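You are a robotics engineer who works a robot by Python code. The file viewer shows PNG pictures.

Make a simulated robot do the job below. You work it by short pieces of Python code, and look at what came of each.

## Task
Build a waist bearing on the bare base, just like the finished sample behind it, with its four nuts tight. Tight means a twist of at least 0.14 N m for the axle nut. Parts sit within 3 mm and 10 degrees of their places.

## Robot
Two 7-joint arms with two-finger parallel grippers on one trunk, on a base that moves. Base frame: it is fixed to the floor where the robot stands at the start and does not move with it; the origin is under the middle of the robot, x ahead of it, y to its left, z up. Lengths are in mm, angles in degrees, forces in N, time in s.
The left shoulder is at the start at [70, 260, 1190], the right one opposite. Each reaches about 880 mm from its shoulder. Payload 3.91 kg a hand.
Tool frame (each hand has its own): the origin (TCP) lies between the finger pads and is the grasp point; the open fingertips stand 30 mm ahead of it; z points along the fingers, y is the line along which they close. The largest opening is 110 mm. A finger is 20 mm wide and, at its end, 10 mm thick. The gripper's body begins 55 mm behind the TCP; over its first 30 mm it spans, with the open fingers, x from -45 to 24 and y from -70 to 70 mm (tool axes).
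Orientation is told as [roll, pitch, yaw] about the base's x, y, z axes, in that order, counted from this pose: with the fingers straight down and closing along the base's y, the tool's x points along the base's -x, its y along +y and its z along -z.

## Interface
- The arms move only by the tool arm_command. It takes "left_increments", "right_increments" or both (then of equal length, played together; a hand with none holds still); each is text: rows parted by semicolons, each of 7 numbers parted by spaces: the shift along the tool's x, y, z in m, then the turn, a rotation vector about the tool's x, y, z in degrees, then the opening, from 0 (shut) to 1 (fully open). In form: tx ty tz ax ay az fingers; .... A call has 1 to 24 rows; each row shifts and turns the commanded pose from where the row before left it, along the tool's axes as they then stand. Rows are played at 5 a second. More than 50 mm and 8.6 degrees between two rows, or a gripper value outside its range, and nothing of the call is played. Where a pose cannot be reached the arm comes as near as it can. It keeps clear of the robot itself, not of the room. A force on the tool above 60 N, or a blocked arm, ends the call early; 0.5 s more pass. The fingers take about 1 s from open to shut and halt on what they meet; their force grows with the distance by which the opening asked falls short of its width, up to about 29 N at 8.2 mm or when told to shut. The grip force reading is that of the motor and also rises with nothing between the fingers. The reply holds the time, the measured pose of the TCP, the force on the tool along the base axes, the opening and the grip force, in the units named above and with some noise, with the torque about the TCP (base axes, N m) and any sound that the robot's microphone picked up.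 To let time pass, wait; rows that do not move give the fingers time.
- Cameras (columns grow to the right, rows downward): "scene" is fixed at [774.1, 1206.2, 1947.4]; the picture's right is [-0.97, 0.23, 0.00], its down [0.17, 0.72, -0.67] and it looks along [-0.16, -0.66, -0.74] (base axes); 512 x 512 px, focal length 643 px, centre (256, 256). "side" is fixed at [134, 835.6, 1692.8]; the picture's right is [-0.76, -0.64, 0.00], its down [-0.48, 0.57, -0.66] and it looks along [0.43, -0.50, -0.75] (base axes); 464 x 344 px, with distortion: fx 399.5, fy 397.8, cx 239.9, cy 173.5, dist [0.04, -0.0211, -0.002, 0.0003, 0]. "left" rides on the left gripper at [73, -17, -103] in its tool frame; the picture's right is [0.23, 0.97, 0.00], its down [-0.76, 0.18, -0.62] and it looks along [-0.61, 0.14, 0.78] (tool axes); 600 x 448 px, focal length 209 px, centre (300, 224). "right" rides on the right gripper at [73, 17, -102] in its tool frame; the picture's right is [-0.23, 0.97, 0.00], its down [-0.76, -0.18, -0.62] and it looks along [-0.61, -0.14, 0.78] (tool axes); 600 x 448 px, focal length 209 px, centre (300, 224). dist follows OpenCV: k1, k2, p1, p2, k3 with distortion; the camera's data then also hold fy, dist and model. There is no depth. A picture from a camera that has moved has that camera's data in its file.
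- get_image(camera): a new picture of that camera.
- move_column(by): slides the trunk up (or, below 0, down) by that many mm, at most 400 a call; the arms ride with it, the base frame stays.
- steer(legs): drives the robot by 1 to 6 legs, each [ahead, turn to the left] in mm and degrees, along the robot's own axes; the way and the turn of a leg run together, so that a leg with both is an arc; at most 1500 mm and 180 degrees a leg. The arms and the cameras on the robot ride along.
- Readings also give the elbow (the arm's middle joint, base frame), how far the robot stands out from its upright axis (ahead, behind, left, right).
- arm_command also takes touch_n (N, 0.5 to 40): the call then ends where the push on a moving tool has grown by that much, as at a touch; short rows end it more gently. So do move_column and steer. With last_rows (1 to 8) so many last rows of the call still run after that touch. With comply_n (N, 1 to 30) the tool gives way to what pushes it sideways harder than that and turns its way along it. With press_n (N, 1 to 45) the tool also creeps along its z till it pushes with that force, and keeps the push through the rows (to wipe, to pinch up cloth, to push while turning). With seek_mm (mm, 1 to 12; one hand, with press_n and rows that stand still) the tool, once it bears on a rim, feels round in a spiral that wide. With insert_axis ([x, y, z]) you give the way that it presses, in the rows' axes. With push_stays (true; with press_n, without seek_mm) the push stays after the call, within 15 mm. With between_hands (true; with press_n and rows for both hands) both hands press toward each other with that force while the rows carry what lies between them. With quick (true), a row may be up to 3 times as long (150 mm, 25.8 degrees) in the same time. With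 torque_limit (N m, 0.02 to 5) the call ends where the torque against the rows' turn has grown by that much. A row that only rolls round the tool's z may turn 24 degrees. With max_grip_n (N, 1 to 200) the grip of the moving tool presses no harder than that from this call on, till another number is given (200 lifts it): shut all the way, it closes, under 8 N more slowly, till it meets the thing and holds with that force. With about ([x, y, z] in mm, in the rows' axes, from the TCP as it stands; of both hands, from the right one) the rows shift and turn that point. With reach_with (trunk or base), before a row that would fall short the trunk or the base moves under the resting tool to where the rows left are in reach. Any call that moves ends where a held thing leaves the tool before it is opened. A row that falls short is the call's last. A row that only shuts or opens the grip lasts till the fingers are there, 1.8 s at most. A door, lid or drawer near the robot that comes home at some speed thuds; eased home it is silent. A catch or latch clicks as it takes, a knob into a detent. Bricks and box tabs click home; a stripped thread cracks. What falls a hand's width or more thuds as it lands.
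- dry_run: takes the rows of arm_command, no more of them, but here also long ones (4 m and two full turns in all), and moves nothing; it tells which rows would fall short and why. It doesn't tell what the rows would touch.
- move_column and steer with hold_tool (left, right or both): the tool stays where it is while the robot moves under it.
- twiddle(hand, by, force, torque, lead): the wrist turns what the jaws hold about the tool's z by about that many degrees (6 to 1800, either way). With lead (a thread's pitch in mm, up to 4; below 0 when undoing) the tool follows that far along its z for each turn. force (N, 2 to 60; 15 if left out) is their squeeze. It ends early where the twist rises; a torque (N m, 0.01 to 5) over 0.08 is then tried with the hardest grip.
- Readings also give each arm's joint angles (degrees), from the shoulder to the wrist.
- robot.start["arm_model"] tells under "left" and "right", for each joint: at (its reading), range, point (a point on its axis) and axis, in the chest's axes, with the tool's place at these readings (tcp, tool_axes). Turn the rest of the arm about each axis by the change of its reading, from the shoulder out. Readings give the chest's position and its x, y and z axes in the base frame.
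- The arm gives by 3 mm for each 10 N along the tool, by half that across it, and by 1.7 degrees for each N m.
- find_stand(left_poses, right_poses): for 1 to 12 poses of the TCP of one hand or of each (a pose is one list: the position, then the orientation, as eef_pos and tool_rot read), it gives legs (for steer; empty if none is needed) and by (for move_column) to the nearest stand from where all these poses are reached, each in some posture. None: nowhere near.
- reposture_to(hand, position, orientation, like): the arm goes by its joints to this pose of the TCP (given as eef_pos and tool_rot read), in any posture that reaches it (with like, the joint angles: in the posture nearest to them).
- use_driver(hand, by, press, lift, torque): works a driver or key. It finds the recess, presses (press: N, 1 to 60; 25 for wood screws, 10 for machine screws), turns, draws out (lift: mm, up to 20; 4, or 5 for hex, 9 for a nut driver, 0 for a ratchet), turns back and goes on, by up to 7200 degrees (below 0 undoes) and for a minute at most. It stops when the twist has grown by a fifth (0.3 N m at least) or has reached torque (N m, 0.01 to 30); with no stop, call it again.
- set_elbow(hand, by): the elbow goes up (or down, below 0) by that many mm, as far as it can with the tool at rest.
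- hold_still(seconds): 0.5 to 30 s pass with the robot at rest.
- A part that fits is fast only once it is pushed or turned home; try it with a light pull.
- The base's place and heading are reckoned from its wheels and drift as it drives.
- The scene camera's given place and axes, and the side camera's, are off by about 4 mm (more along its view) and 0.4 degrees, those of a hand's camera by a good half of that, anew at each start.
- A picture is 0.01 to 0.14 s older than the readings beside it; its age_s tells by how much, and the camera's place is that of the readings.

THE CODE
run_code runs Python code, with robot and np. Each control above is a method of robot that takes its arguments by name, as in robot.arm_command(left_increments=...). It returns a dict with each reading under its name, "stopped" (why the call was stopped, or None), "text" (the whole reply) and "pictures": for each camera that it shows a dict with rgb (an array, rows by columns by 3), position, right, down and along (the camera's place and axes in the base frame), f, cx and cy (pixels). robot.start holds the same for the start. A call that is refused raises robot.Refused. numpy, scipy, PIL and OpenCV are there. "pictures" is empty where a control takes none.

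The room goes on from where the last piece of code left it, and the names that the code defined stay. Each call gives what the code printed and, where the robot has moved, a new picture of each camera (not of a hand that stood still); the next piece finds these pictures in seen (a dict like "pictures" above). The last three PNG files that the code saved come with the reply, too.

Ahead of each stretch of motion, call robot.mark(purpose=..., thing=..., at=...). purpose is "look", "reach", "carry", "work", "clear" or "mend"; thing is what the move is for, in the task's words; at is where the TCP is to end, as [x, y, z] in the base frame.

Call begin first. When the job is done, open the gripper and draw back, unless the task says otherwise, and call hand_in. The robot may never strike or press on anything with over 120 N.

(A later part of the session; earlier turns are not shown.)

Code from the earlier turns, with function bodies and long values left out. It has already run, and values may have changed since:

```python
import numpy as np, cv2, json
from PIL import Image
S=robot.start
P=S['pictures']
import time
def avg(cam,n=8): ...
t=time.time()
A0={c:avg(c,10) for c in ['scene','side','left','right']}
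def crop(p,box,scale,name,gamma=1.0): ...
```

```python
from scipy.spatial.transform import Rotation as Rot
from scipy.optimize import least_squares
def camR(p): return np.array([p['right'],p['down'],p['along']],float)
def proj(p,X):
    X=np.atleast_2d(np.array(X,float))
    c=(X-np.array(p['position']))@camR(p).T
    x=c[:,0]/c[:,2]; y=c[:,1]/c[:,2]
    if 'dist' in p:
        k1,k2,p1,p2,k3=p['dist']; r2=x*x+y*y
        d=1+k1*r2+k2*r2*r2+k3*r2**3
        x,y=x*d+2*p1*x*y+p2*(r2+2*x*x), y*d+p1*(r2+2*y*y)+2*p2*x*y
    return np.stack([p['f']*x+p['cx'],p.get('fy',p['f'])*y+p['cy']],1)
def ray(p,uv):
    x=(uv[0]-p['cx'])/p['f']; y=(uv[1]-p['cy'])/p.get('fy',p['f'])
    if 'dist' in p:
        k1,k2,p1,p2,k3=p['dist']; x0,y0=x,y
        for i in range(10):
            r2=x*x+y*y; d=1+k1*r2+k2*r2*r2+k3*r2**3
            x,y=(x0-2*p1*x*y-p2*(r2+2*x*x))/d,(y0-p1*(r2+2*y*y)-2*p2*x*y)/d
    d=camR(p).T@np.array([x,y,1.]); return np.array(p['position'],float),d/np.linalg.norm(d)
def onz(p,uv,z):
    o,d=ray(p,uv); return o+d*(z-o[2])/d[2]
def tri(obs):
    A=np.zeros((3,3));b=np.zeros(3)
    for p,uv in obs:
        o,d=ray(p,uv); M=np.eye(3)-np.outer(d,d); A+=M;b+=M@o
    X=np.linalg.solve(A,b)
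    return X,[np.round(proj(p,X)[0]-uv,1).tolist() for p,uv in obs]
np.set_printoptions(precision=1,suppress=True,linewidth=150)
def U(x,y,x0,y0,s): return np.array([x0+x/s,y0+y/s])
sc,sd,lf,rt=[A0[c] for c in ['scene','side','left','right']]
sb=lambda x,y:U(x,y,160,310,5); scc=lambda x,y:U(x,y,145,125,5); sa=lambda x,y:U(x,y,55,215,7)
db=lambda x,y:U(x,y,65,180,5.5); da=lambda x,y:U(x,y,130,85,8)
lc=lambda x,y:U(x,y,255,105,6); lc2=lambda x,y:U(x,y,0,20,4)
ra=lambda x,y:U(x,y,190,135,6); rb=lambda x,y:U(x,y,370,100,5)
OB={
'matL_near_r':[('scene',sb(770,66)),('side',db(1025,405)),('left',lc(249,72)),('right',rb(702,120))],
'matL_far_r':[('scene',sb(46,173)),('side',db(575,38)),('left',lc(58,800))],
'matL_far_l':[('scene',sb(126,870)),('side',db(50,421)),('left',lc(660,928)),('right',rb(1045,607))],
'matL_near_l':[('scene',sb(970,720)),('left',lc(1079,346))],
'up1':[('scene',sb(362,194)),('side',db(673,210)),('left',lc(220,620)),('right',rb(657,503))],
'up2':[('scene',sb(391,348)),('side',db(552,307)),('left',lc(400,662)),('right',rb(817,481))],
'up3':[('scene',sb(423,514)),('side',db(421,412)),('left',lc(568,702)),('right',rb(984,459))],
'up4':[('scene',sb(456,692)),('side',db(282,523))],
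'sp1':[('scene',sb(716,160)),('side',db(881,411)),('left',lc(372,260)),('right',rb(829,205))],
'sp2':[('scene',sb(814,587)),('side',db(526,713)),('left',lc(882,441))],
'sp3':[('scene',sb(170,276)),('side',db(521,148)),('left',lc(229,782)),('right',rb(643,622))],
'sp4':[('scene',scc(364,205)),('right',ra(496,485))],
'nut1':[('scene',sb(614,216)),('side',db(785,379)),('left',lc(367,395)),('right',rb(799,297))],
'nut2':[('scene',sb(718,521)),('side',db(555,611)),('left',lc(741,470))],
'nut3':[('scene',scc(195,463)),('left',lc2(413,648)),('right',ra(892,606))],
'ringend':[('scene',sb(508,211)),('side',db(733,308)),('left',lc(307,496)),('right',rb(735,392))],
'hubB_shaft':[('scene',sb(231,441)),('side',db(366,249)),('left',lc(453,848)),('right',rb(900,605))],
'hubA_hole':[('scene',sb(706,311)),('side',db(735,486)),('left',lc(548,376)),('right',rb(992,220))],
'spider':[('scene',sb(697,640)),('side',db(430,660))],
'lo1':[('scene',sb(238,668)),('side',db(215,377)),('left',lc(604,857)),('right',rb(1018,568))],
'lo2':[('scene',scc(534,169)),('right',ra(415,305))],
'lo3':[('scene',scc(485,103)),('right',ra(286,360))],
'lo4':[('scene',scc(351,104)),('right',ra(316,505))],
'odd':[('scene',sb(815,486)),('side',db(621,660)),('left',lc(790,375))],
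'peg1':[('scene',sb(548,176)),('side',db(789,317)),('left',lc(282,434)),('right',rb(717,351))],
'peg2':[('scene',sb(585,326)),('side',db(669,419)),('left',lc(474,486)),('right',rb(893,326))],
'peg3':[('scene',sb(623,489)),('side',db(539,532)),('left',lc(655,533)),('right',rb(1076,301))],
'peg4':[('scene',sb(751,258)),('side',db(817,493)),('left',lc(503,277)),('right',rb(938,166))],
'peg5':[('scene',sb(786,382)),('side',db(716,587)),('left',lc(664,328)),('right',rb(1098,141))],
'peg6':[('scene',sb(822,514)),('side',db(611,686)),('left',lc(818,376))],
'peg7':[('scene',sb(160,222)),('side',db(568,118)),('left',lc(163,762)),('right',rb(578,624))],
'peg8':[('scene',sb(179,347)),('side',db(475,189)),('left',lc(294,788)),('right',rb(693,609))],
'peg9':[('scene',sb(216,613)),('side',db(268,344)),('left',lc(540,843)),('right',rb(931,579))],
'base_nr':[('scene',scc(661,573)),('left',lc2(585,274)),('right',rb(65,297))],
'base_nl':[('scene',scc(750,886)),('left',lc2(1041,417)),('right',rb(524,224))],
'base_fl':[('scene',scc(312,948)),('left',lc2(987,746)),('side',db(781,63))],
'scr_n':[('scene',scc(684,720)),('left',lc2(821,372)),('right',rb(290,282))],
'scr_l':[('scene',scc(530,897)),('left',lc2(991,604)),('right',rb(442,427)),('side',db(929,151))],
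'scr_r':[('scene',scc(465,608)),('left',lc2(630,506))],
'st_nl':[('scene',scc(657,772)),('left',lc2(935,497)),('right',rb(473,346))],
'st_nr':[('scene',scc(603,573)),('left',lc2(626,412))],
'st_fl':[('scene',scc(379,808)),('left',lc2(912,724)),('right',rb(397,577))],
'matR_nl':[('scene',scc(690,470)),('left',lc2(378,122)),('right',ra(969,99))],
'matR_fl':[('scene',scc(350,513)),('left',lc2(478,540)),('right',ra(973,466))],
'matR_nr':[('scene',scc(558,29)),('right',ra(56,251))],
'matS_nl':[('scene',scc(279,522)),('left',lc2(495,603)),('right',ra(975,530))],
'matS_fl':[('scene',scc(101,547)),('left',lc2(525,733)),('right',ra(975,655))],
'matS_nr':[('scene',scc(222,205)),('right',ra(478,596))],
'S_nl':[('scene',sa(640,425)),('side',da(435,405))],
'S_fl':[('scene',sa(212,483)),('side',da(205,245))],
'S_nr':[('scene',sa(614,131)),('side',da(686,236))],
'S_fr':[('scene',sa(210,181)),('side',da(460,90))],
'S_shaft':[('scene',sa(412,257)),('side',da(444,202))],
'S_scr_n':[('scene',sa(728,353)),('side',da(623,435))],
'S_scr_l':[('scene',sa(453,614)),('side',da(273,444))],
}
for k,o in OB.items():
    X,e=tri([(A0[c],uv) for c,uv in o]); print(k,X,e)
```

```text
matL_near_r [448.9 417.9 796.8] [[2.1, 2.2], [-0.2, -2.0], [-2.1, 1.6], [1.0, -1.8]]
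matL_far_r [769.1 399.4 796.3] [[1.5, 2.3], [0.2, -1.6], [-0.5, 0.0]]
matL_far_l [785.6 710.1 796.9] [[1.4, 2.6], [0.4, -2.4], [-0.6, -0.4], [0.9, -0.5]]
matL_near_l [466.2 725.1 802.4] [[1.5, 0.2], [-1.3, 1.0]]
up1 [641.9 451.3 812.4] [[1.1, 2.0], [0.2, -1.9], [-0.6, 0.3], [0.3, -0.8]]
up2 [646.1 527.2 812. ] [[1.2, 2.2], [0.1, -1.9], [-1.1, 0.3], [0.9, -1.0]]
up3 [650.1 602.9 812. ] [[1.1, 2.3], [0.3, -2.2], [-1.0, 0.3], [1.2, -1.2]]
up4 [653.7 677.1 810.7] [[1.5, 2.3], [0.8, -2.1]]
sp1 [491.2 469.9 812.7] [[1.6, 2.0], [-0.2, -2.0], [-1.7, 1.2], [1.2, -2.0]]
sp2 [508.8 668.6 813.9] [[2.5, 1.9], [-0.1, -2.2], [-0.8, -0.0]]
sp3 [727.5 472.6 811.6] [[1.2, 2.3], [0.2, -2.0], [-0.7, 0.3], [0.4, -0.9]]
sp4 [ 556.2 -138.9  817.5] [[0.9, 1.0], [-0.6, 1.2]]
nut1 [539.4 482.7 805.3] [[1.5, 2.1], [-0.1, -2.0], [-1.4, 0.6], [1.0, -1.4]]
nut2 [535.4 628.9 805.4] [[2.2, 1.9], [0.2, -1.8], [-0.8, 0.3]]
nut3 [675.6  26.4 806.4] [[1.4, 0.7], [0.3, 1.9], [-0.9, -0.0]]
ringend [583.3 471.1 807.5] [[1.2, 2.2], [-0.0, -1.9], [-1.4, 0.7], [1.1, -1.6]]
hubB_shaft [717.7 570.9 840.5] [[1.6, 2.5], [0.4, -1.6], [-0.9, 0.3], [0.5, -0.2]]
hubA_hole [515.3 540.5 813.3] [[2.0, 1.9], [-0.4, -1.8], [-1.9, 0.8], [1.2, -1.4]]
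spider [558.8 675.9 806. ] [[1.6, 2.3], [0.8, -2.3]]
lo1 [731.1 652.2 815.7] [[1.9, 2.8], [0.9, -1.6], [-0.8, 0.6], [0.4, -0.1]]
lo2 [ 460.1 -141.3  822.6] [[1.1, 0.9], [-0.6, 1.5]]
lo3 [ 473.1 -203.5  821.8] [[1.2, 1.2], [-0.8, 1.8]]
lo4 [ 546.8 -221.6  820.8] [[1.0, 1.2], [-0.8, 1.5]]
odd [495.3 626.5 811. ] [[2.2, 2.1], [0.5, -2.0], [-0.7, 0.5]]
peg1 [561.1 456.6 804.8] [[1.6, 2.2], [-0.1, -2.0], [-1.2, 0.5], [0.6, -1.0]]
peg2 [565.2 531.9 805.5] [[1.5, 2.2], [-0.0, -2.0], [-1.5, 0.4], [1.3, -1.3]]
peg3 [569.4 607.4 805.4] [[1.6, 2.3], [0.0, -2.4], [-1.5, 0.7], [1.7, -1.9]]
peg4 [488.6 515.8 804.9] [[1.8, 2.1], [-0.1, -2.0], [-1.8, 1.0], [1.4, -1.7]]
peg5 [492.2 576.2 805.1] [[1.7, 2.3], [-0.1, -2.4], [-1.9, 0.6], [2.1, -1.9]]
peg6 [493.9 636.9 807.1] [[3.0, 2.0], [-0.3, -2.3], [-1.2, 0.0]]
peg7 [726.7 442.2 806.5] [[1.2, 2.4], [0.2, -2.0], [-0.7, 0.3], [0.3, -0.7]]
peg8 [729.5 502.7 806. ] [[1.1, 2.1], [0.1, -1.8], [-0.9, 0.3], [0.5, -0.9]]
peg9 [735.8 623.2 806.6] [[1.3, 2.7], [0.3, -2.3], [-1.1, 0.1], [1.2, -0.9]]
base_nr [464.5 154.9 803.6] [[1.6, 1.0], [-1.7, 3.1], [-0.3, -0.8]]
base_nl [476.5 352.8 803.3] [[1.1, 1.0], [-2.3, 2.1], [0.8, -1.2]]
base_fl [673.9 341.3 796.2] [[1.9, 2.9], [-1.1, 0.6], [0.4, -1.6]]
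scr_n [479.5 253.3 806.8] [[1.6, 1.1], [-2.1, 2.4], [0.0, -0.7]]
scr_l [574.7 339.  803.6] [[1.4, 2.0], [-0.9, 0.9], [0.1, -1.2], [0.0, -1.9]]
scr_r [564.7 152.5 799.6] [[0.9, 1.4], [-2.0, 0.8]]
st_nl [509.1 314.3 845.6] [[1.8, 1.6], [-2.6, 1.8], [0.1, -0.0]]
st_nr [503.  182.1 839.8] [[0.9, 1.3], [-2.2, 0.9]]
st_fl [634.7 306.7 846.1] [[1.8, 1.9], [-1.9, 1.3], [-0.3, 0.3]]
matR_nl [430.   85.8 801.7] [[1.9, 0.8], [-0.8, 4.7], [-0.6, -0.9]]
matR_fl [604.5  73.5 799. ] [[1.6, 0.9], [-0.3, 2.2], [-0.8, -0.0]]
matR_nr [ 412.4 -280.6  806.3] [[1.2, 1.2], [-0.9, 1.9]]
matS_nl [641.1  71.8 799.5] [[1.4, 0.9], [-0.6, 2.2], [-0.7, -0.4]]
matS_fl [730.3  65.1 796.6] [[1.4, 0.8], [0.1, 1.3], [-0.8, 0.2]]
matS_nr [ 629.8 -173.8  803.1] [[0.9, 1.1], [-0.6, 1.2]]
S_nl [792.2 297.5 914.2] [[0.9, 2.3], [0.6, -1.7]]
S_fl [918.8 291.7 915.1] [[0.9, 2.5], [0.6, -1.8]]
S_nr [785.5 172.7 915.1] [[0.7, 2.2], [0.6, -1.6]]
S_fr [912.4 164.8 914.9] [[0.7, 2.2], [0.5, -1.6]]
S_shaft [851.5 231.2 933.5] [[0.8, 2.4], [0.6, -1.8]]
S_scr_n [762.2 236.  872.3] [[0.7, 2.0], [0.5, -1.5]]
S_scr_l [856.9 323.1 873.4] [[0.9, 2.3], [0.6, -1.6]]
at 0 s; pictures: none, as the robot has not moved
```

```python
def adj(p,x):
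    q=dict(p); Rm=Rot.from_rotvec(np.radians(x[3:6])).as_matrix()
    q['position']=np.array(p['position'],float)+x[:3]
    for k in ['right','down','along']: q[k]=Rm@np.array(p[k],float)
    return q
cams=['scene','side','left','right']; sig={'scene':(4,.4),'side':(4,.4),'left':(2,.25),'right':(2,.25)}
skip=['st_nl','st_nr','st_fl']
keys=[k for k in OB if k not in skip]
X0=np.array([tri([(A0[c],uv) for c,uv in OB[k]])[0] for k in keys])
def res(v):
    r=[]; C={}
    for i,c in enumerate(cams):
        x=v[6*i:6*i+6]; C[c]=adj(A0[c],x); r+=list(x[:3]/sig[c][0])+list(x[3:]/sig[c][1])
    X=v[24:].reshape(-1,3)
    for j,k in enumerate(keys):
        for c,uv in OB[k]: r+=list((proj(C[c],X[j])[0]-uv)/0.35)
    return np.array(r)
so=least_squares(res,np.r_[np.zeros(24),X0.ravel()],loss='soft_l1')
v=so.x; C0={c:adj(A0[c],v[6*i:6*i+6]) for i,c in enumerate(cams)}
np.set_printoptions(precision=2)
print(v[:24].reshape(4,6))
np.set_printoptions(precision=1)
W0={}
for k,o in OB.items():
    X,e=tri([(C0[c],uv) for c,uv in o]); W0[k]=X; print(k,X,np.abs(e).max())
crop(A0['scene'],(256,100,512,512),2.5,'a.png',0.7)
crop(A0['side'],(200,120,464,344),4,'b.png',0.7)
crop(A0['right'],(100,0,600,220),2.4,'c.png',0.7)
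```

```text
[[-0.5   0.98  0.52  0.27  0.08 -0.13]
 [ 1.06  1.06 -1.65 -0.09 -0.2  -0.13]
 [ 3.02 -2.3  -1.9   0.26 -0.02  0.43]
 [-4.12  1.18  2.82  0.05  0.06  0.11]]
matL_near_r [448.1 421.1 797.5] 0.4
matL_far_r [767.3 403.3 799.2] 0.1
matL_far_l [783.6 713.1 799.1] 0.4
matL_near_l [465.1 729.7 798.2] 0.1
up1 [640.3 454.7 814.2] 0.4
up2 [644.5 530.3 813.7] 0.2
up3 [648.6 605.9 813.7] 0.2
up4 [652.7 680.8 814.1] 0.1
sp1 [490.2 473.  813.7] 0.3
sp2 [509.2 670.8 813.3] 0.2
sp3 [725.6 476.  813.6] 0.2
sp4 [ 553.  -136.   812.9] 0.1
nut1 [538.2 485.8 806.6] 0.2
nut2 [535.7 631.1 805.1] 0.2
nut3 [674.7  31.8 805.1] 0.3
ringend [582.  474.3 809. ] 0.4
hubB_shaft [715.8 573.9 842.3] 0.6
hubA_hole [514.2 543.5 814.3] 0.5
spider [558.2 679.9 809.5] 0.0
lo1 [729.3 655.1 817.6] 0.8
lo2 [ 456.6 -139.5  816.6] 0.1
lo3 [ 469.6 -202.   816. ] 0.4
lo4 [ 543.3 -219.2  816.1] 0.1
odd [495.7 628.7 810.3] 0.5
peg1 [559.9 459.8 806.2] 0.3
peg2 [563.9 534.9 806.8] 0.2
peg3 [568.1 610.3 806.7] 0.4
peg4 [487.6 518.8 805.8] 0.2
peg5 [491.1 579.1 806. ] 0.1
peg6 [494.4 639.1 806.4] 0.4
peg7 [724.8 445.7 808.5] 0.1
peg8 [727.6 506.  807.9] 0.2
peg9 [733.9 626.2 808.6] 0.3
base_nr [463.8 159.3 801.5] 0.2
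base_nl [475.1 357.2 801.9] 0.3
base_fl [672.4 345.7 799.5] 0.5
scr_n [478.4 257.8 805.3] 0.2
scr_l [573.5 342.7 805.1] 0.2
scr_r [563.1 162.8 805. ] 0.0
st_nl [507.8 318.8 844.8] 0.6
st_nr [502.1 191.6 844.8] 0.3
st_fl [633.  311.7 845.9] 0.6
matR_nl [429.5  89.7 798.7] 0.6
matR_fl [603.7  78.6 797.4] 0.1
matR_nr [ 408.4 -280.6  799.2] 0.3
matS_nl [640.2  77.1 798.2] 0.4
matS_fl [728.9  70.8 795.7] 0.2
matS_nr [ 626.5 -170.5  799.1] 0.1
S_nl [789.1 303.3 918. ] 0.1
S_fl [915.1 297.1 918.8] 0.2
S_nr [781.9 179.7 919.3] 0.0
S_fr [908.2 171.4 918.9] 0.1
S_shaft [847.9 237.3 937.3] 0.2
S_scr_n [759.  242.6 876.7] 0.2
S_scr_l [853.7 328.6 877.4] 0.0
at 0 s; pictures: a.png, b.png, c.png
```

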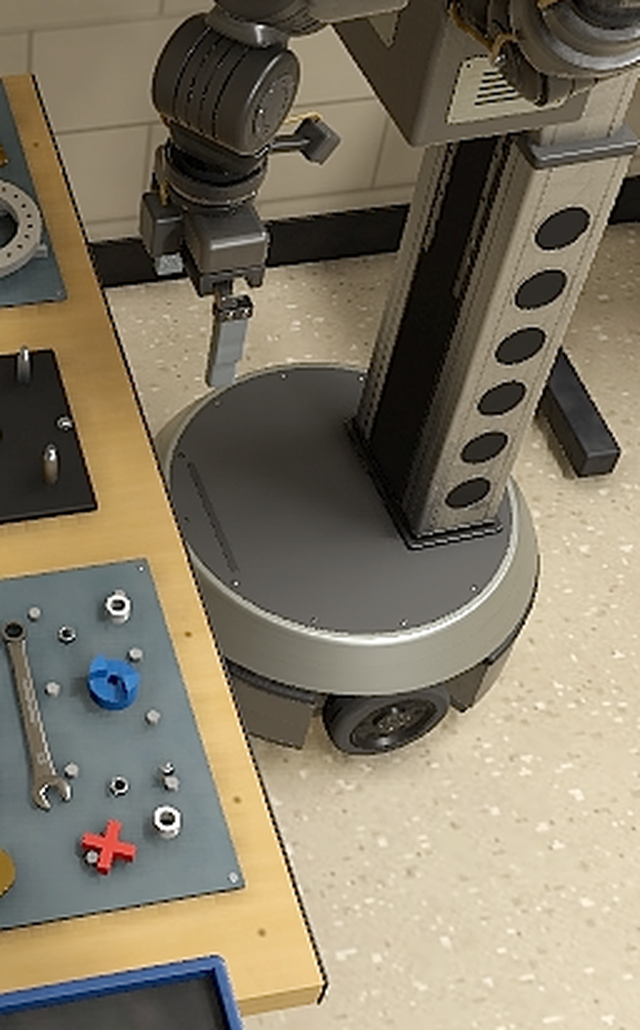

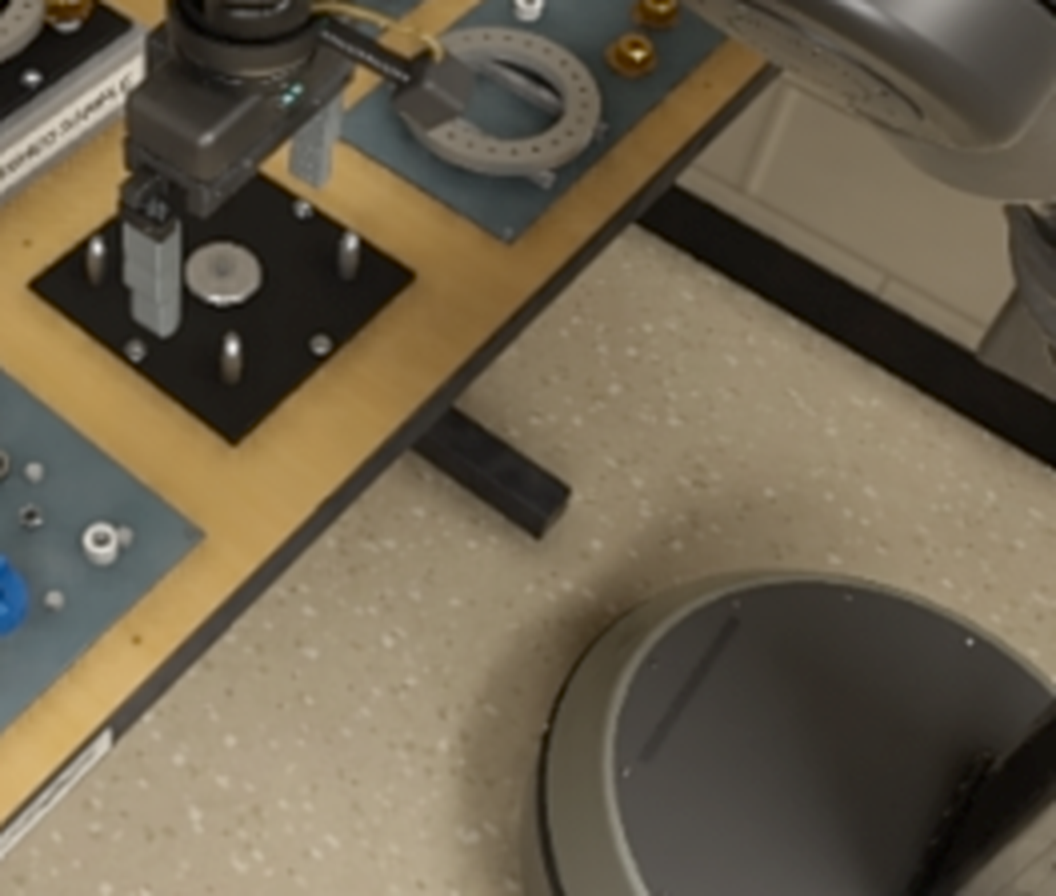

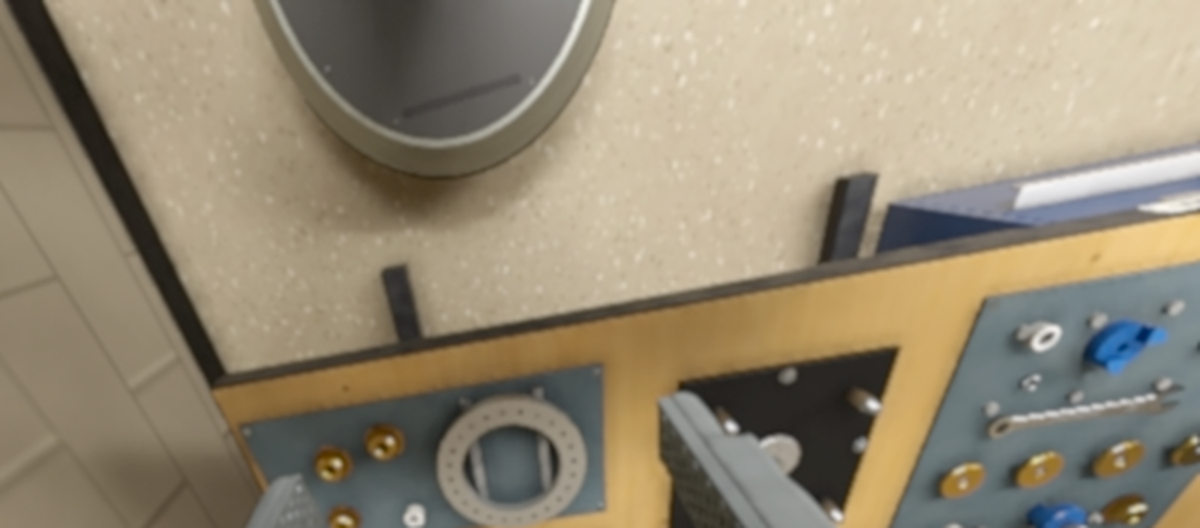

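```python
print('foot R',onz(C0['right'],U(396,268,100,0,2.4),40),onz(C0['side'],U(555,505,200,120,4),40))
print('foot L',onz(C0['right'],U(858,176,100,0,2.4),40))
print('bar',onz(C0['scene'],U(600,450,256,100,2.5),40),onz(C0['scene'],U(555,350,256,100,2.5),40))
print('table edge',onz(C0['scene'],(272,131),795),onz(C0['scene'],(386,494),795),onz(C0['scene'],(72,151),795))
print('wall',onz(C0['right'],U(225,370,100,0,2.4),0),onz(C0['right'],U(40,0,100,0,2.4),0))
print('cab',onz(C0['right'],U(875,255,100,0,2.4),0),onz(C0['scene'],(345,483),850))
L=[[729,655,830,0,0,0],[653,681,830,0,0,0],[716,574,840,0,0,0],[633,312,900,0,0,0],[627,186,900,0,0,0],[490,473,830,0,0,0],[502,192,840,0,0,0]]
Rr=[[675,32,830,0,0,0],[543,-219,830,0,0,0],[457,-140,830,0,0,0],[633,312,900,0,0,0],[627,186,900,0,0,0],[508,319,840,0,0,0]]
print(robot.find_stand(left_poses=L,right_poses=Rr)['text'])
for nm,p in [('scene',A0['scene'])]:
    crop(p,(380,0,512,330),3,'a.png',0.6)
```

```text
foot R [ 415.6 -216.8   40. ] [ 421.4 -228.2   40. ]
foot L [468.8 737.   40. ]
bar [-511.9 -130.4   40. ] [-542.5 -343.    40. ]
table edge [ 363.6 -275.7  795. ] [433.3 814.5 795. ] [ 938.5 -317.5  795. ]
wall [ 544.2 -728.2    0. ] [-119.5 -693.6    0. ]
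cab [640.3 830.9   0. ] [512.  798.2 850. ]
legs: [[0.0, 36.9], [375.0, 0.0], [0.0, -36.9]]
by: 200.0
at 0 s; pictures: scene, side, a.png
```

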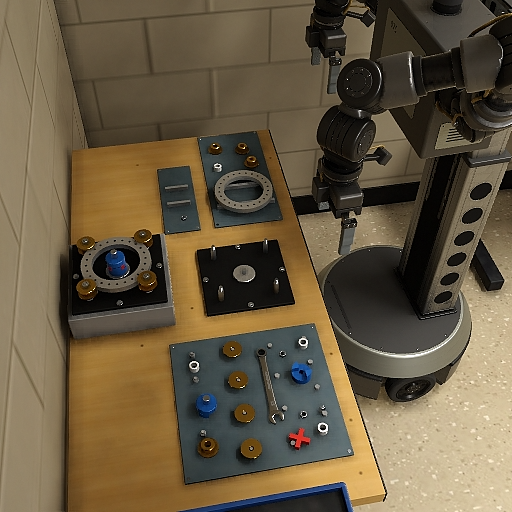

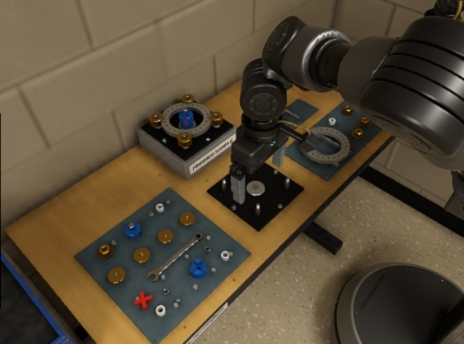

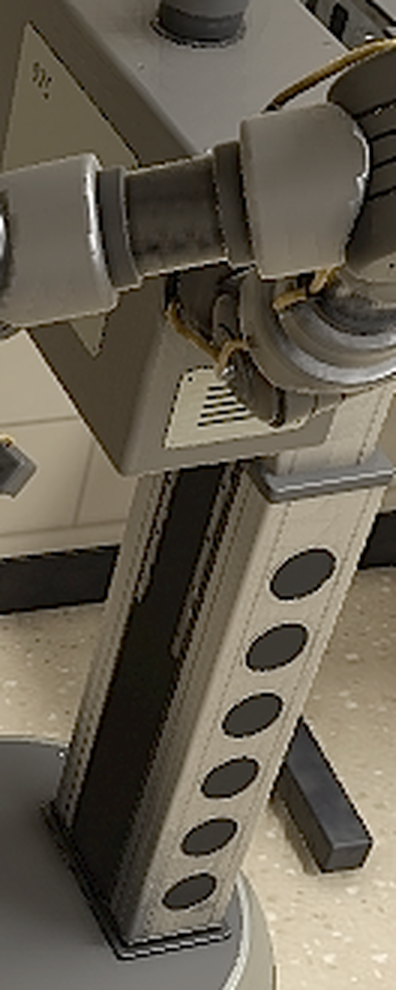

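```python
AM=S['arm_model']
def rodr(a,th):
    a=np.array(a,float);a/=np.linalg.norm(a);K=np.array([[0,-a[2],a[1]],[a[2],0,-a[0]],[-a[1],a[0],0]])
    return np.eye(3)+np.sin(th)*K+(1-np.cos(th))*K@K
def fk(h,q,full=False):
    m=AM[h]; Rm=np.eye(3); t=np.zeros(3); pts=[];axs=[]
    for i in range(7):
        p=np.array(m['point'][i]); pts.append(Rm@p+t); axs.append(Rm@np.array(m['axis'][i]))
        Ri=rodr(m['axis'][i],np.radians(q[i]-m['at'][i]))
        t=t+Rm@(p-Ri@p); Rm=Rm@Ri
    P_=Rm@np.array(m['tcp'])+t; Rt=Rm@np.array(m['tool_axes']).T
    return (P_,Rt,np.array(pts),np.array(axs)) if full else (P_,Rt)
R0=np.diag([-1.,1,-1])
def rpy2R(r): return Rot.from_euler('xyz',r,degrees=True).as_matrix()@R0
def R2rpy(Rm): return Rot.from_matrix(Rm@R0.T).as_euler('xyz',degrees=True)
def ik(h,pc,Rc,q0,it=60,center=0.02):
    rg=np.array(AM[h]['range']); q=np.array(q0,float); mid=rg.mean(1); half=(rg[:,1]-rg[:,0])/2
    for k in range(it):
        p,Rt,pts,axs=fk(h,q,True)
        e=np.r_[(pc-p)/300,Rot.from_matrix(Rc@Rt.T).as_rotvec()]
        J=np.vstack([np.cross(axs,p-pts).T/300,axs.T])
        Jp=J.T@np.linalg.inv(J@J.T+1e-4*np.eye(6))
        g=-((q-mid)/half)**5*center*10
        dq=Jp@e+((np.eye(7)-Jp@J)@g if k<it-8 else 0)
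        s=np.abs(dq).max()
        if s>0.3: dq*=0.3/s
        q=np.clip(q+np.degrees(dq),rg[:,0],rg[:,1])
    p,Rt=fk(h,q); err=np.linalg.norm(pc-p)+np.degrees(np.linalg.norm(Rot.from_matrix(Rc@Rt.T).as_rotvec()))
    return q,err,np.minimum(q-rg[:,0],rg[:,1]-q)
def tochest(P_,Rw,st):
    x,y,hd,z=st; Rz=rodr([0,0,1],np.radians(hd))
    return Rz.T@(np.array(P_,float)-[x,y,z]),Rz.T@Rw
np.set_printoptions(precision=0)
for st in [(100,240,-3,1190),(160,240,-3,1190),(160,240,-3,1300),(160,240,-3,1100)]:
    print(st)
    for h,Ls in [('left',L),('right',Rr)]:
        for ps in Ls:
            pc,Rc=tochest(ps[:3],rpy2R(ps[3:]),st)
            q,e,mg=ik(h,pc,Rc,AM[h]['at'])
            print(' ',h,ps[:3],q,'err %.1f'%e,'mg %.0f'%mg[:6].min(), fk(h,q,True)[2][3])
np.set_printoptions(precision=1)
```

```text
(100, 240, -3, 1190)
  left [729, 655, 830] [-66. 147.  22.  72. -33.  28. 142.] err 106.5 mg 0 [377. 456. 106.]
  left [653, 681, 830] [-66. 140.  21.  88. -35.  17. 140.] err 37.7 mg 0 [354. 493.  95.]
  left [716, 574, 840] [-66. 147.  31.  81. -40.  21. 148.] err 98.2 mg 0 [379. 452. 109.]
  left [633, 312, 900] [-66. 147.  64. 103. -64.   7. 172.] err 190.0 mg 0 [379. 443. 123.]
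  left [627, 186, 900] [-66. 147.  73. 102. -70.   4. 172.] err 313.2 mg 0 [378. 441. 127.]
  left [490, 473, 830] [-66. 147.  37. 131. -45. -15. 172.] err 73.4 mg 0 [379. 450. 111.]
  left [502, 192, 840] [-66. 147.  67. 126. -69.  -9. 172.] err 323.4 mg 0 [379. 442. 124.]
  right [675, 32, 830] [ 108.    2. -147.   85.  -24.   24. -172.] err 107.6 mg 0 [ 438. -258.   94.]
  right [543, -219, 830] [ 116.   43. -147.  103.  -37.   12. -172.] err 155.1 mg 0 [ 339. -509.  100.]
  right [457, -140, 830] [  94.   56. -120.  127.  -67.  -14. -172.] err 34.1 mg 17 [ 302. -561.    2.]
  right [633, 312, 900] [ 109.  -23. -136.   68.  -42.   34. -172.] err 14.1 mg 0 [398. -93.  90.]
  right [627, 186, 900] [ 114.   -9. -140.   90.  -36.   24. -172.] err 1.5 mg 7 [ 418. -184.  130.]
  right [508, 319, 840] [  98.  -20. -119.   89.  -58.    8. -163.] err 0.0 mg 3 [ 414. -104.   35.]
(160, 240, -3, 1190)
  left [729, 655, 830] [-66. 144.  22.  87. -34.  18. 143.] err 52.2 mg 0 [367. 474. 101.]
  left [653, 681, 830] [-66. 133.  22. 101. -39.   7. 141.] err 0.0 mg 0 [324. 529.  83.]
  left [716, 574, 840] [-66. 147.  29.  95. -39.  13. 153.] err 45.7 mg 0 [378. 453. 108.]
  left [633, 312, 900] [-66. 147.  67. 116. -67.   2. 172.] err 172.4 mg 0 [379. 442. 124.]
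  left [627, 186, 900] [-66. 147.  74. 114. -72.   1. 172.] err 296.1 mg 0 [378. 441. 128.]
  left [490, 473, 830] [-66. 147.  30. 142. -40. -28. 172.] err 76.5 mg 0 [378. 453. 108.]
  left [502, 192, 840] [-66. 147.  61. 138. -66. -17. 172.] err 326.4 mg 0 [379. 443. 121.]
  right [675, 32, 830] [ 110.    6. -147.   99.  -28.   12. -172.] err 66.5 mg 0 [ 434. -284.  105.]
  right [543, -219, 830] [ 108.   60. -139.  115.  -55.   -5. -172.] err 51.3 mg 8 [ 275. -577.   41.]
  right [457, -140, 830] [  82.   63. -106.  138.  -77.  -20. -172.] err 28.0 mg 6 [ 265. -584.  -36.]
  right [633, 312, 900] [ 109.  -20. -125.   82.  -50.   23. -168.] err 0.0 mg 3 [ 403. -105.   97.]
  right [627, 186, 900] [ 109.   -1. -123.  102.  -54.   12. -172.] err 0.0 mg 22 [ 433. -227.  105.]
  right [508, 319, 840] [  96.  -21. -115.   99.  -63.    1. -154.] err 0.0 mg 2 [ 413. -100.   23.]
(160, 240, -3, 1300)
  left [729, 655, 830] [-66. 147.  13.  82. -17.  14. 150.] err 193.0 mg 0 [376. 460. 103.]
  left [653, 681, 830] [-66. 143.   9.  94. -16.   5. 147.] err 150.7 mg 0 [361. 484.  96.]
  left [716, 574, 840] [-66. 147.  21.  90. -24.   8. 156.] err 181.2 mg 0 [377. 457. 105.]
  left [633, 312, 900] [-66. 147.  56. 114. -58.  -9. 172.] err 259.9 mg 0 [380. 444. 119.]
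  left [627, 186, 900] [-66. 147.  66. 114. -67. -10. 172.] err 374.7 mg 0 [379. 442. 124.]
  left [490, 473, 830] [-66. 147.  27. 134. -35. -37. 172.] err 218.5 mg 0 [378. 454. 107.]
  left [502, 192, 840] [-66. 147.  54. 135. -69. -25. 172.] err 422.0 mg 0 [380. 445. 118.]
  right [675, 32, 830] [  96.    3. -147.   87.  -24.   10. -172.] err 104.2 mg 0 [ 449. -266.   12.]
  right [543, -219, 830] [ 101.   45. -147.  103.  -26.    2. -172.] err 187.1 mg 0 [ 351. -514.   27.]
  right [457, -140, 830] [  81.   54. -133.  122.  -47.  -29. -172.] err 42.6 mg 14 [ 303. -554.  -59.]
  right [633, 312, 900] [  95.  -23. -132.   73.  -48.   16. -172.] err 2.7 mg 0 [410. -91.   6.]
  right [627, 186, 900] [  98.   -7. -135.   94.  -43.    5. -172.] err 1.6 mg 12 [ 443. -196.   32.]
  right [508, 319, 840] [  79.  -21. -121.   86.  -62.   -9. -165.] err 0.0 mg 2 [404. -99. -82.]
(160, 240, -3, 1100)
  left [729, 655, 830] [-62. 139.  31.  90. -51.  21. 138.] err 0.0 mg 4 [343. 496. 118.]
  left [653, 681, 830] [-52. 130.  24. 106. -50.  13. 140.] err 0.0 mg 14 [288. 541. 133.]
  left [716, 574, 840] [-62. 143.  39.  99. -54.  17. 150.] err 0.0 mg 4 [359. 472. 125.]
  left [633, 312, 900] [-66. 147.  77. 115. -76.  12. 172.] err 126.2 mg 0 [378. 441. 130.]
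  left [627, 186, 900] [-66. 147.  82. 112. -78.  10. 172.] err 252.4 mg 0 [377. 440. 132.]
  left [490, 473, 830] [-57. 147.  35. 144. -44. -14. 172.] err 58.4 mg 0 [359. 451. 155.]
  left [502, 192, 840] [-66. 147.  69. 138. -66.  -7. 172.] err 264.7 mg 0 [379. 442. 126.]
  right [675, 32, 830] [ 122.    8. -147.  105.  -30.   19. -172.] err 45.9 mg 0 [ 405. -294.  176.]
  right [543, -219, 830] [ 117.   65. -128.  121.  -72.    3. -172.] err 48.2 mg 12 [ 243. -592.   66.]
  right [457, -140, 830] [ 104.   64. -110.  144.  -81.   -3. -172.] err 37.4 mg 0 [ 259. -588.   36.]
  right [633, 312, 900] [ 122.  -19. -123.   86.  -47.   33. -165.] err 0.0 mg 4 [ 375. -113.  171.]
  right [627, 186, 900] [ 120.    0. -121.  105.  -54.   22. -170.] err 0.0 mg 23 [ 404. -236.  178.]
  right [508, 319, 840] [ 111.  -19. -109.  106.  -60.   12. -148.] err 0.0 mg 4 [ 398. -108.  114.]
at 0 s; pictures: none, as the robot has not moved
```

```python
def ik6(h,pc,zc,q0,it=50):
    # position + tool z only, joint 7 free
    rg=np.array(AM[h]['range'])[:6]; q=np.array(q0,float); mid=rg.mean(1); half=(rg[:,1]-rg[:,0])/2
    for k in range(it):
        p,Rt,pts,axs=fk(h,q,True); z=Rt[:,2]
        e=np.r_[(pc-p)/300,(zc-z)[:2]]
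        J=np.vstack([np.cross(axs[:6],p-pts[:6]).T/300,np.cross(axs[:6],z).T[:2]])
        Jp=J.T@np.linalg.inv(J@J.T+1e-4*np.eye(5))
        lo=np.maximum(q[:6]-rg[:,0],0)+5; hi=np.maximum(rg[:,1]-q[:6],0)+5
        g=np.clip(60*(1/lo**2-1/hi**2),-0.15,0.15)
        dq=Jp@e+((np.eye(6)-Jp@J)@g if k<it-6 else 0)
        s=np.abs(dq).max()
        if s>0.3: dq*=0.3/s
        q[:6]=np.clip(q[:6]+np.degrees(dq),rg[:,0],rg[:,1])
    p,Rt=fk(h,q); err=np.linalg.norm(pc-p)+57*np.linalg.norm(zc-Rt[:,2])
    return q,err,np.minimum(q[:6]-rg[:,0],rg[:,1]-q[:6]).min()
seedL=[100,30,100,100,60,20,0]; seedR=[100,30,-100,100,-60,20,0]
np.set_printoptions(precision=0)
zc=np.array([0,0,-1.])
for st in [(60,240,-3,1190),(120,240,-3,1190),(120,240,-3,1100),(120,240,-3,1300),(180,240,-3,1190)]:
    print(st)
    for h,Ls,sds in [('left',L,[seedL,[100,30,-100,100,-60,20,0],AM['left']['at']]),('right',Rr,[seedR])]:
        for ps in Ls:
            pc,Rc=tochest(ps[:3],rpy2R(ps[3:]),st); s=''
            for sd_ in sds:
                q,e,mg=ik6(h,pc,zc,sd_); s+=' | %s e%.0f m%.0f'%(q[:6],e,mg)
            print(' ',h,ps[:3],s)
np.set_printoptions(precision=1)
```

```text
(60, 240, -3, 1190)
  left [729, 655, 830]  | [ 90.   8. 127.  42.  63.  26.] e0 m20 | [  89.   28. -125.   41.  -65.   25.] e0 m19 | [-66. 147.  17.  62. -27.  36.] e145 m0
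  left [653, 681, 830]  | [ 95.   2. 123.  73.  59.  14.] e0 m24 | [  93.   46. -119.   71.  -65.   10.] e0 m19 | [-66. 147.  15.  79. -27.  25.] e60 m0
  left [716, 574, 840]  | [ 94.  -6. 125.  60.  61.  20.] e0 m17 | [  93.   28. -122.   58.  -64.   18.] e0 m20 | [-66. 147.  28.  71. -37.  28.] e134 m0
  left [633, 312, 900]  | [116. -23. 147.  91.  43.  21.] e123 m0 | [ 103.    7. -121.   84.  -62.   16.] e0 m22 | [-66. 147.  57.  95. -59.  11.] e198 m0
  left [627, 186, 900]  | [117. -23. 147.  87.  44.  22.] e244 m0 | [ 101.  -11. -121.   66.  -63.   23.] e0 m12 | [-66. 147.  62.  96. -61.   8.] e314 m0
  left [490, 473, 830]  | [109. -23. 147. 123.  38.  -8.] e22 m0 | [  95.   36. -121.  122.  -63.  -11.] e0 m21 | [-66. 147.  37. 123. -43.  -9.] e67 m0
  left [502, 192, 840]  | [120. -23. 147. 122.  35.  -2.] e331 m0 | [  96.   -7. -117.   94.  -63.    4.] e0 m16 | [-66. 147.  62. 118. -61.  -6.] e308 m0
  right [675, 32, 830]  | [  92.   11. -121.   64.  -63.   15.] e0 m21
  right [543, -219, 830]  | [  95.   52. -119.   93.  -65.    1.] e0 m19
  right [457, -140, 830]  | [  95.   53. -120.  119.  -65.  -10.] e0 m19
  right [633, 312, 900]  | [  99.  -23. -128.   47.  -62.   34.] e29 m0
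  right [627, 186, 900]  | [ 102.   -4. -121.   74.  -63.   20.] e0 m19
  right [508, 319, 840]  | [  95.  -19. -117.   80.  -62.   10.] e0 m4
(120, 240, -3, 1190)
  left [729, 655, 830]  | [ 94.  -1. 124.  70.  59.  15.] e0 m22 | [  93.   41. -120.   69.  -64.   12.] e0 m20 | [-66. 147.  18.  77. -29.  26.] e76 m0
  left [653, 681, 830]  | [ 97.  -1. 124.  90.  56.   7.] e0 m22 | [  94.   55. -118.   88.  -65.    3.] e0 m19 | [-66. 138.  20.  93. -35.  14.] e21 m0
  left [716, 574, 840]  | [ 98. -12. 126.  82.  57.  12.] e0 m11 | [  95.   37. -120.   80.  -64.    9.] e0 m20 | [-66. 147.  29.  86. -38.  19.] e73 m0
  left [633, 312, 900]  | [122. -23. 147. 108.  41.  12.] e164 m0 | [ 105.   10. -120.  100.  -61.   10.] e0 m23 | [-66. 147.  60. 108. -60.   6.] e170 m0
  left [627, 186, 900]  | [125. -23. 147. 108.  41.  11.] e295 m0 | [ 103.   -8. -117.   83.  -62.   16.] e0 m15 | [-66. 147.  65. 106. -62.   4.] e289 m0
  left [490, 473, 830]  | [108. -23. 147. 134.  40. -18.] e29 m0 | [  95.   36. -124.  134.  -64.  -18.] e0 m10 | [-66. 147.  36. 135. -44. -19.] e71 m0
  left [502, 192, 840]  | [122. -23. 147. 135.  35. -12.] e345 m0 | [  96.   -9. -116.  105.  -63.   -1.] e0 m14 | [-66. 147.  63. 128. -64. -11.] e308 m0
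  right [675, 32, 830]  | [  94.   17. -120.   85.  -62.    7.] e0 m22
  right [543, -219, 830]  | [  95.   60. -119.  107.  -66.   -4.] e0 m18
  right [457, -140, 830]  | [  95.   58. -122.  131.  -67.  -16.] e0 m13
  right [633, 312, 900]  | [ 103.  -20. -120.   69.  -62.   23.] e0 m3
  right [627, 186, 900]  | [ 104.   -0. -119.   92.  -61.   13.] e0 m23
  right [508, 319, 840]  | [  96.  -19. -116.   93.  -62.    5.] e0 m4
(120, 240, -3, 1100)
  left [729, 655, 830]  | [106.  -1. 125.  77.  59.  23.] e0 m22 | [ 106.   42. -126.   75.  -68.   18.] e0 m16 | [-63. 147.  22.  81. -41.  30.] e1 m0
  left [653, 681, 830]  | [110.  -2. 124.  96.  55.  16.] e0 m21 | [ 110.   55. -125.   94.  -71.   10.] e0 m13 | [-55. 136.  22.  98. -45.  19.] e0 m11
  left [716, 574, 840]  | [109. -13. 127.  87.  58.  20.] e0 m10 | [ 108.   37. -125.   86.  -67.   16.] e0 m17 | [-63. 147.  34.  89. -49.  24.] e13 m0
  left [633, 312, 900]  | [134. -23. 147. 110.  47.  20.] e149 m0 | [ 117.   10. -120.  102.  -61.   21.] e0 m23 | [-66. 147.  68. 107. -69.  15.] e127 m0
  left [627, 186, 900]  | [137. -23. 147. 109.  49.  18.] e275 m0 | [ 115.   -7. -117.   86.  -61.   27.] e0 m16 | [-66. 147.  72. 105. -69.  13.] e250 m0
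  left [490, 473, 830]  | [125. -23. 147. 141.  40.  -7.] e23 m0 | [ 111.   36. -124.  142.  -64.   -5.] e0 m2 | [-61. 147.  44. 141. -52.  -6.] e6 m0
  left [502, 192, 840]  | [140. -23. 147. 140.  43.  -6.] e316 m0 | [ 110.   -8. -112.  111.  -60.   10.] e0 m15 | [-66. 147.  72. 129. -67.  -1.] e247 m0
  right [675, 32, 830]  | [ 107.   18. -122.   91.  -63.   15.] e0 m21
  right [543, -219, 830]  | [ 112.   60. -124.  112.  -73.    5.] e0 m11
  right [457, -140, 830]  | [ 114.   58. -126.  138.  -71.   -2.] e0 m6
  right [633, 312, 900]  | [ 115.  -19. -119.   73.  -60.   34.] e0 m4
  right [627, 186, 900]  | [ 116.    0. -118.   94.  -60.   24.] e0 m23
  right [508, 319, 840]  | [ 111.  -18. -112.   99.  -59.   15.] e0 m5
(120, 240, -3, 1300)
  left [729, 655, 830]  | [ 78.   2. 119.  52.  60.   8.] e0 m24 | [  76.   36. -112.   52.  -59.    8.] e0 m25 | [-66. 147.  14.  73. -17.  21.] e221 m0
  left [653, 681, 830]  | [ 81.  -0. 122.  76.  57.  -1.] e0 m23 | [  74.   51. -108.   75.  -59.   -2.] e0 m25 | [-66. 147.   8.  87. -14.  11.] e171 m0
  left [716, 574, 840]  | [ 82. -10. 123.  68.  56.   5.] e0 m13 | [  78.   34. -112.   66.  -60.    2.] e0 m24 | [-66. 147.  22.  82. -25.  14.] e205 m0
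  left [633, 312, 900]  | [106. -23. 147. 100.  34.   6.] e172 m0 | [  89.    9. -119.   90.  -61.   -1.] e0 m23 | [-66. 147.  50. 106. -50.  -3.] e254 m0
  left [627, 186, 900]  | [108. -23. 147. 100.  33.   8.] e309 m0 | [  87.   -9. -117.   72.  -64.    5.] e0 m14 | [-66. 147.  57. 106. -56.  -5.] e363 m0
  left [490, 473, 830]  | [ 90. -23. 147. 120.  35. -25.] e33 m0 | [  74.   37. -118.  119.  -61.  -28.] e0 m23 | [-66. 147.  27. 126. -33. -27.] e203 m0
  left [502, 192, 840]  | [103. -23. 147. 124.  25. -13.] e385 m0 | [  78.   -8. -117.   92.  -65.  -13.] e0 m15 | [-66. 147.  55. 126. -61. -21.] e400 m0
  right [675, 32, 830]  | [  78.   15. -115.   70.  -60.   -1.] e0 m24
  right [543, -219, 830]  | [  72.   56. -107.   94.  -59.  -12.] e0 m25
  right [457, -140, 830]  | [  70.   56. -110.  116.  -60.  -26.] e0 m24
  right [633, 312, 900]  | [  86.  -21. -120.   56.  -64.   12.] e0 m2
  right [627, 186, 900]  | [  88.   -1. -118.   81.  -62.    2.] e0 m22
  right [508, 319, 840]  | [  77.  -19. -118.   78.  -65.   -7.] e0 m4
(180, 240, -3, 1190)
  left [729, 655, 830]  | [ 97.  -4. 125.  89.  56.   8.] e0 m19 | [  94.   50. -119.   87.  -65.    4.] e0 m19 | [-66. 143.  20.  92. -33.  15.] e30 m0
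  left [653, 681, 830]  | [ 99.  -2. 125. 104.  54.   1.] e0 m21 | [  95.   62. -118.  103.  -66.   -3.] e0 m18 | [-65. 131.  21. 105. -39.   5.] e0 m1
  left [716, 574, 840]  | [100. -16. 127.  98.  55.   5.] e0 m7 | [  96.   44. -120.   97.  -64.    2.] e0 m20 | [-66. 147.  26. 100. -36.  10.] e25 m0
  left [633, 312, 900]  | [126. -23. 147. 123.  40.   3.] e186 m0 | [ 106.   10. -119.  113.  -60.    5.] e0 m24 | [-66. 147.  61. 119. -61.   1.] e153 m0
  left [627, 186, 900]  | [130. -23. 147. 125.  40.   1.] e321 m0 | [ 104.   -7. -115.   97.  -61.   11.] e0 m16 | [-66. 147.  67. 117. -64.   0.] e275 m0
  left [490, 473, 830]  | [104. -23. 147. 144.  43. -30.] e26 m0 | [  93.   31. -128.  144.  -65.  -27.] e6 m0 | [-66. 147.  35. 144. -47. -30.] e102 m0
  left [502, 192, 840]  | [121. -23. 147. 144.  35. -21.] e352 m0 | [  96.  -13. -116.  114.  -62.   -5.] e0 m10 | [-66. 147.  64. 141. -69. -17.] e321 m0
  right [675, 32, 830]  | [  95.   22. -120.  101.  -62.   -0.] e0 m22
  right [543, -219, 830]  | [  94.   67. -118.  118.  -68.  -10.] e0 m16
  right [457, -140, 830]  | [  93.   62. -124.  141.  -68.  -23.] e0 m3
  right [633, 312, 900]  | [ 104.  -17. -116.   85.  -61.   16.] e0 m6
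  right [627, 186, 900]  | [ 105.    1. -117.  106.  -60.    8.] e0 m24
  right [508, 319, 840]  | [  97.  -22. -115.  103.  -61.    0.] e0 m1
at 0 s; pictures: none, as the robot has not moved
```

```python
seed=[100,30,-110,100,-60,10,0]
LP=[[729,655,830],[653,681,830],[509,671,830],[490,473,830],[496,629,830],[496,629,930],[627,186,835],[627,186,930],[502,192,835],[502,192,930],[508,319,835]]
RP=[[675,32,830],[543,-219,830],[457,-140,830],[457,-140,930],[508,319,845],[508,319,920],[502,192,835],[568,252,850]]
out=[]
for x in [90,120,150]:
  for y in [230,260]:
    for hd in [-3,3]:
      for z in [1190,1240]:
        m=[]
        for h,Ls in [('left',LP),('right',RP)]:
            for ps in Ls:
                pc,_=tochest(ps,np.eye(3),(x,y,hd,z)); q,e,mg=ik6(h,pc,zc,seed,30); m.append(mg if e<1 else -e)
        out.append((min(m),x,y,hd,z,np.round(m).astype(int).tolist()))
for o in sorted(out,reverse=True)[:10]: print(o)
print(proj(C0['scene'],[134,836,0]),proj(C0['left'],[134,836,0]),proj(C0['right'],[134,836,0]))
```

```text
(np.float64(7.12947168787824), 90, 260, -3, 1190, [20, 19, 17, 16, 17, 10, 10, 11, 12, 13, 23, 22, 18, 18, 12, 7, 8, 23, 17])
(np.float64(6.923620519171333), 90, 260, -3, 1240, [22, 22, 21, 21, 21, 15, 9, 10, 12, 13, 23, 22, 22, 21, 15, 7, 7, 22, 17])
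(np.float64(6.512197459858427), 120, 260, -3, 1190, [20, 19, 16, 11, 15, 7, 11, 12, 11, 12, 23, 22, 18, 15, 7, 7, 8, 23, 17])
(np.float64(6.415400853857211), 120, 260, -3, 1240, [22, 22, 20, 17, 20, 11, 11, 12, 11, 11, 22, 23, 21, 20, 10, 6, 7, 22, 17])
(np.float64(5.284621752693653), 90, 230, 3, 1190, [20, 20, 18, 21, 19, 14, 6, 7, 10, 11, 23, 22, 17, 14, 5, 9, 10, 23, 20])
(np.float64(4.54353750870203), 150, 260, -3, 1240, [22, 22, 20, 12, 16, 5, 12, 12, 10, 10, 22, 23, 21, 16, 5, 5, 6, 21, 17])
(np.float64(4.403872832441817), 90, 230, 3, 1240, [21, 22, 21, 22, 21, 16, 4, 6, 10, 11, 23, 23, 21, 20, 9, 9, 10, 22, 19])
(np.float64(2.8947089839562636), 120, 230, 3, 1240, [22, 22, 21, 21, 21, 16, 7, 8, 9, 10, 22, 23, 21, 15, 3, 8, 9, 22, 19])
(np.float64(2.534767046411364), 90, 230, -3, 1190, [19, 19, 16, 16, 17, 7, 15, 16, 16, 17, 23, 22, 19, 18, 11, 3, 3, 21, 12])
(np.float64(2.253618409627123), 90, 230, -3, 1240, [22, 22, 21, 21, 21, 12, 14, 15, 16, 17, 23, 22, 22, 21, 14, 2, 3, 21, 12])
[[446.4 589.7]] [[410.   20.7]] [[498.6 -37.1]]
at 0 s; pictures: none, as the robot has not moved
```

```python
ST=(105,252,-3.2,1190)
def j7(h,ps,yaw,st=ST):
    pc,Rc=tochest(ps,rpy2R([0,0,yaw]),st); q,e,mg=ik6(h,pc,zc,seed,40)
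    q[6]=0; p,Rt,pts,axs=fk(h,q,True)
    a=np.degrees(Rot.from_matrix(Rc@Rt.T).as_rotvec()@axs[6]); q[6]=a
    return q
np.set_printoptions(precision=0)
for h,Ls in [('left',LP),('right',RP)]:
    for ps in Ls: print(h,ps,j7(h,ps,0),j7(h,ps,30)[6].round())
np.set_printoptions(precision=1)
```

```text
left [729, 655, 830] [  92.   39. -120.   65.  -64.   13.  122.] 152.0
left [653, 681, 830] [  94.   52. -119.   86.  -65.    4.  128.] 158.0
left [509, 671, 830] [  94.   68. -118.  119.  -68.  -10.  142.] 172.0
left [490, 473, 830] [  95.   34. -123.  131.  -64.  -16. -175.] -145.0
left [496, 629, 830] [  95.   63. -120.  125.  -67.  -13.  152.] -178.0
left [496, 629, 930] [ 115.   64. -123.  133.  -76.    1.  159.] -171.0
left [627, 186, 835] [  93.  -11. -118.   72.  -63.   12.  177.] -153.0
left [627, 186, 930] [ 107.  -10. -118.   79.  -62.   22. -177.] -147.0
left [502, 192, 835] [  95.  -10. -116.  100.  -63.    0. -158.] -128.0
left [502, 192, 930] [ 110.   -9. -112.  107.  -60.   11. -152.] -122.0
left [508, 319, 835] [  96.    8. -120.  118.  -61.   -7. -161.] -131.0
right [675, 32, 830] [  94.   17. -120.   80.  -62.    8.  151.] 121.0
right [543, -219, 830] [  95.   59. -118.  102.  -66.   -2.  129.] 99.0
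right [457, -140, 830] [  95.   58. -121.  127.  -66.  -14.  152.] 122.0
right [457, -140, 930] [ 116.   59. -125.  135.  -72.    1.  159.] 129.0
right [508, 319, 845] [  97.  -18. -116.   92.  -62.    5. -164.] 166.0
right [508, 319, 920] [ 109.  -17. -113.   97.  -60.   14. -159.] 171.0
right [502, 192, 835] [  96.    0. -119.  112.  -61.   -4. -165.] 165.0
right [568, 252, 850] [  97.   -7. -117.   91.  -62.    6. -175.] 155.0
at 0 s; pictures: none, as the robot has not moved
```

```python
q=j7('left',[505,480,1040],-60); print(q)
robot.mark(purpose='reach',thing='spacer',at=[387,250,1040])
try:
    r=robot.reposture_to(hand='left',position=[387,250,1040],orientation=[0,0,-57],like=[float(a) for a in q])
    print(r['text'])
except robot.Refused as e: print('refused',e)
```

```text
[ 131.3   37.  -120.5  137.   -64.1   19.3  128.9]
time_s: 5.6
left_eef_pos: [387.7, 250.9, 1039.9]
left_tool_rot: [-0.2, 0.0, -57.0]
left_force: [-1.1, -0.3, -0.2]
left_ft_torque: [0.02, -0.01, -0.04]
left_finger_gap: 109.9
left_gripper_force: 0.1
left_joint angles: [128.8, 38.1, -116.7, 137.0, -67.3, 19.5, 128.7]
left_elbow: [322.4, 470.9, 1377.4]
right_eef_pos: [316.9, -5.1, 1166.7]
right_tool_rot: [0.1, 0.0, -0.1]
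right_force: [-0.3, -0.1, -0.1]
right_ft_torque: [-0.01, 0.0, 0.0]
right_finger_gap: 110.1
right_gripper_force: 0.0
right_joint angles: [126.9, 2.6, -76.6, 119.5, -81.8, 38.8, -145.6]
right_elbow: [370.2, -247.1, 1421.8]
trunk travel left (down, up): [-700.0, 240.0]
robot x, y, heading: [0.5, 1.4, -0.1]
stands out: [453.0, 284.0, 549.0, 324.0]
chest position: [-0.2, -0.2, 1190.9]
chest axes: [[1.0, 0.0, -0.0003], [0.0, 1.0, -0.0003], [0.0003, 0.0003, 1.0]]
at 6 s; pictures: scene, left, side
```

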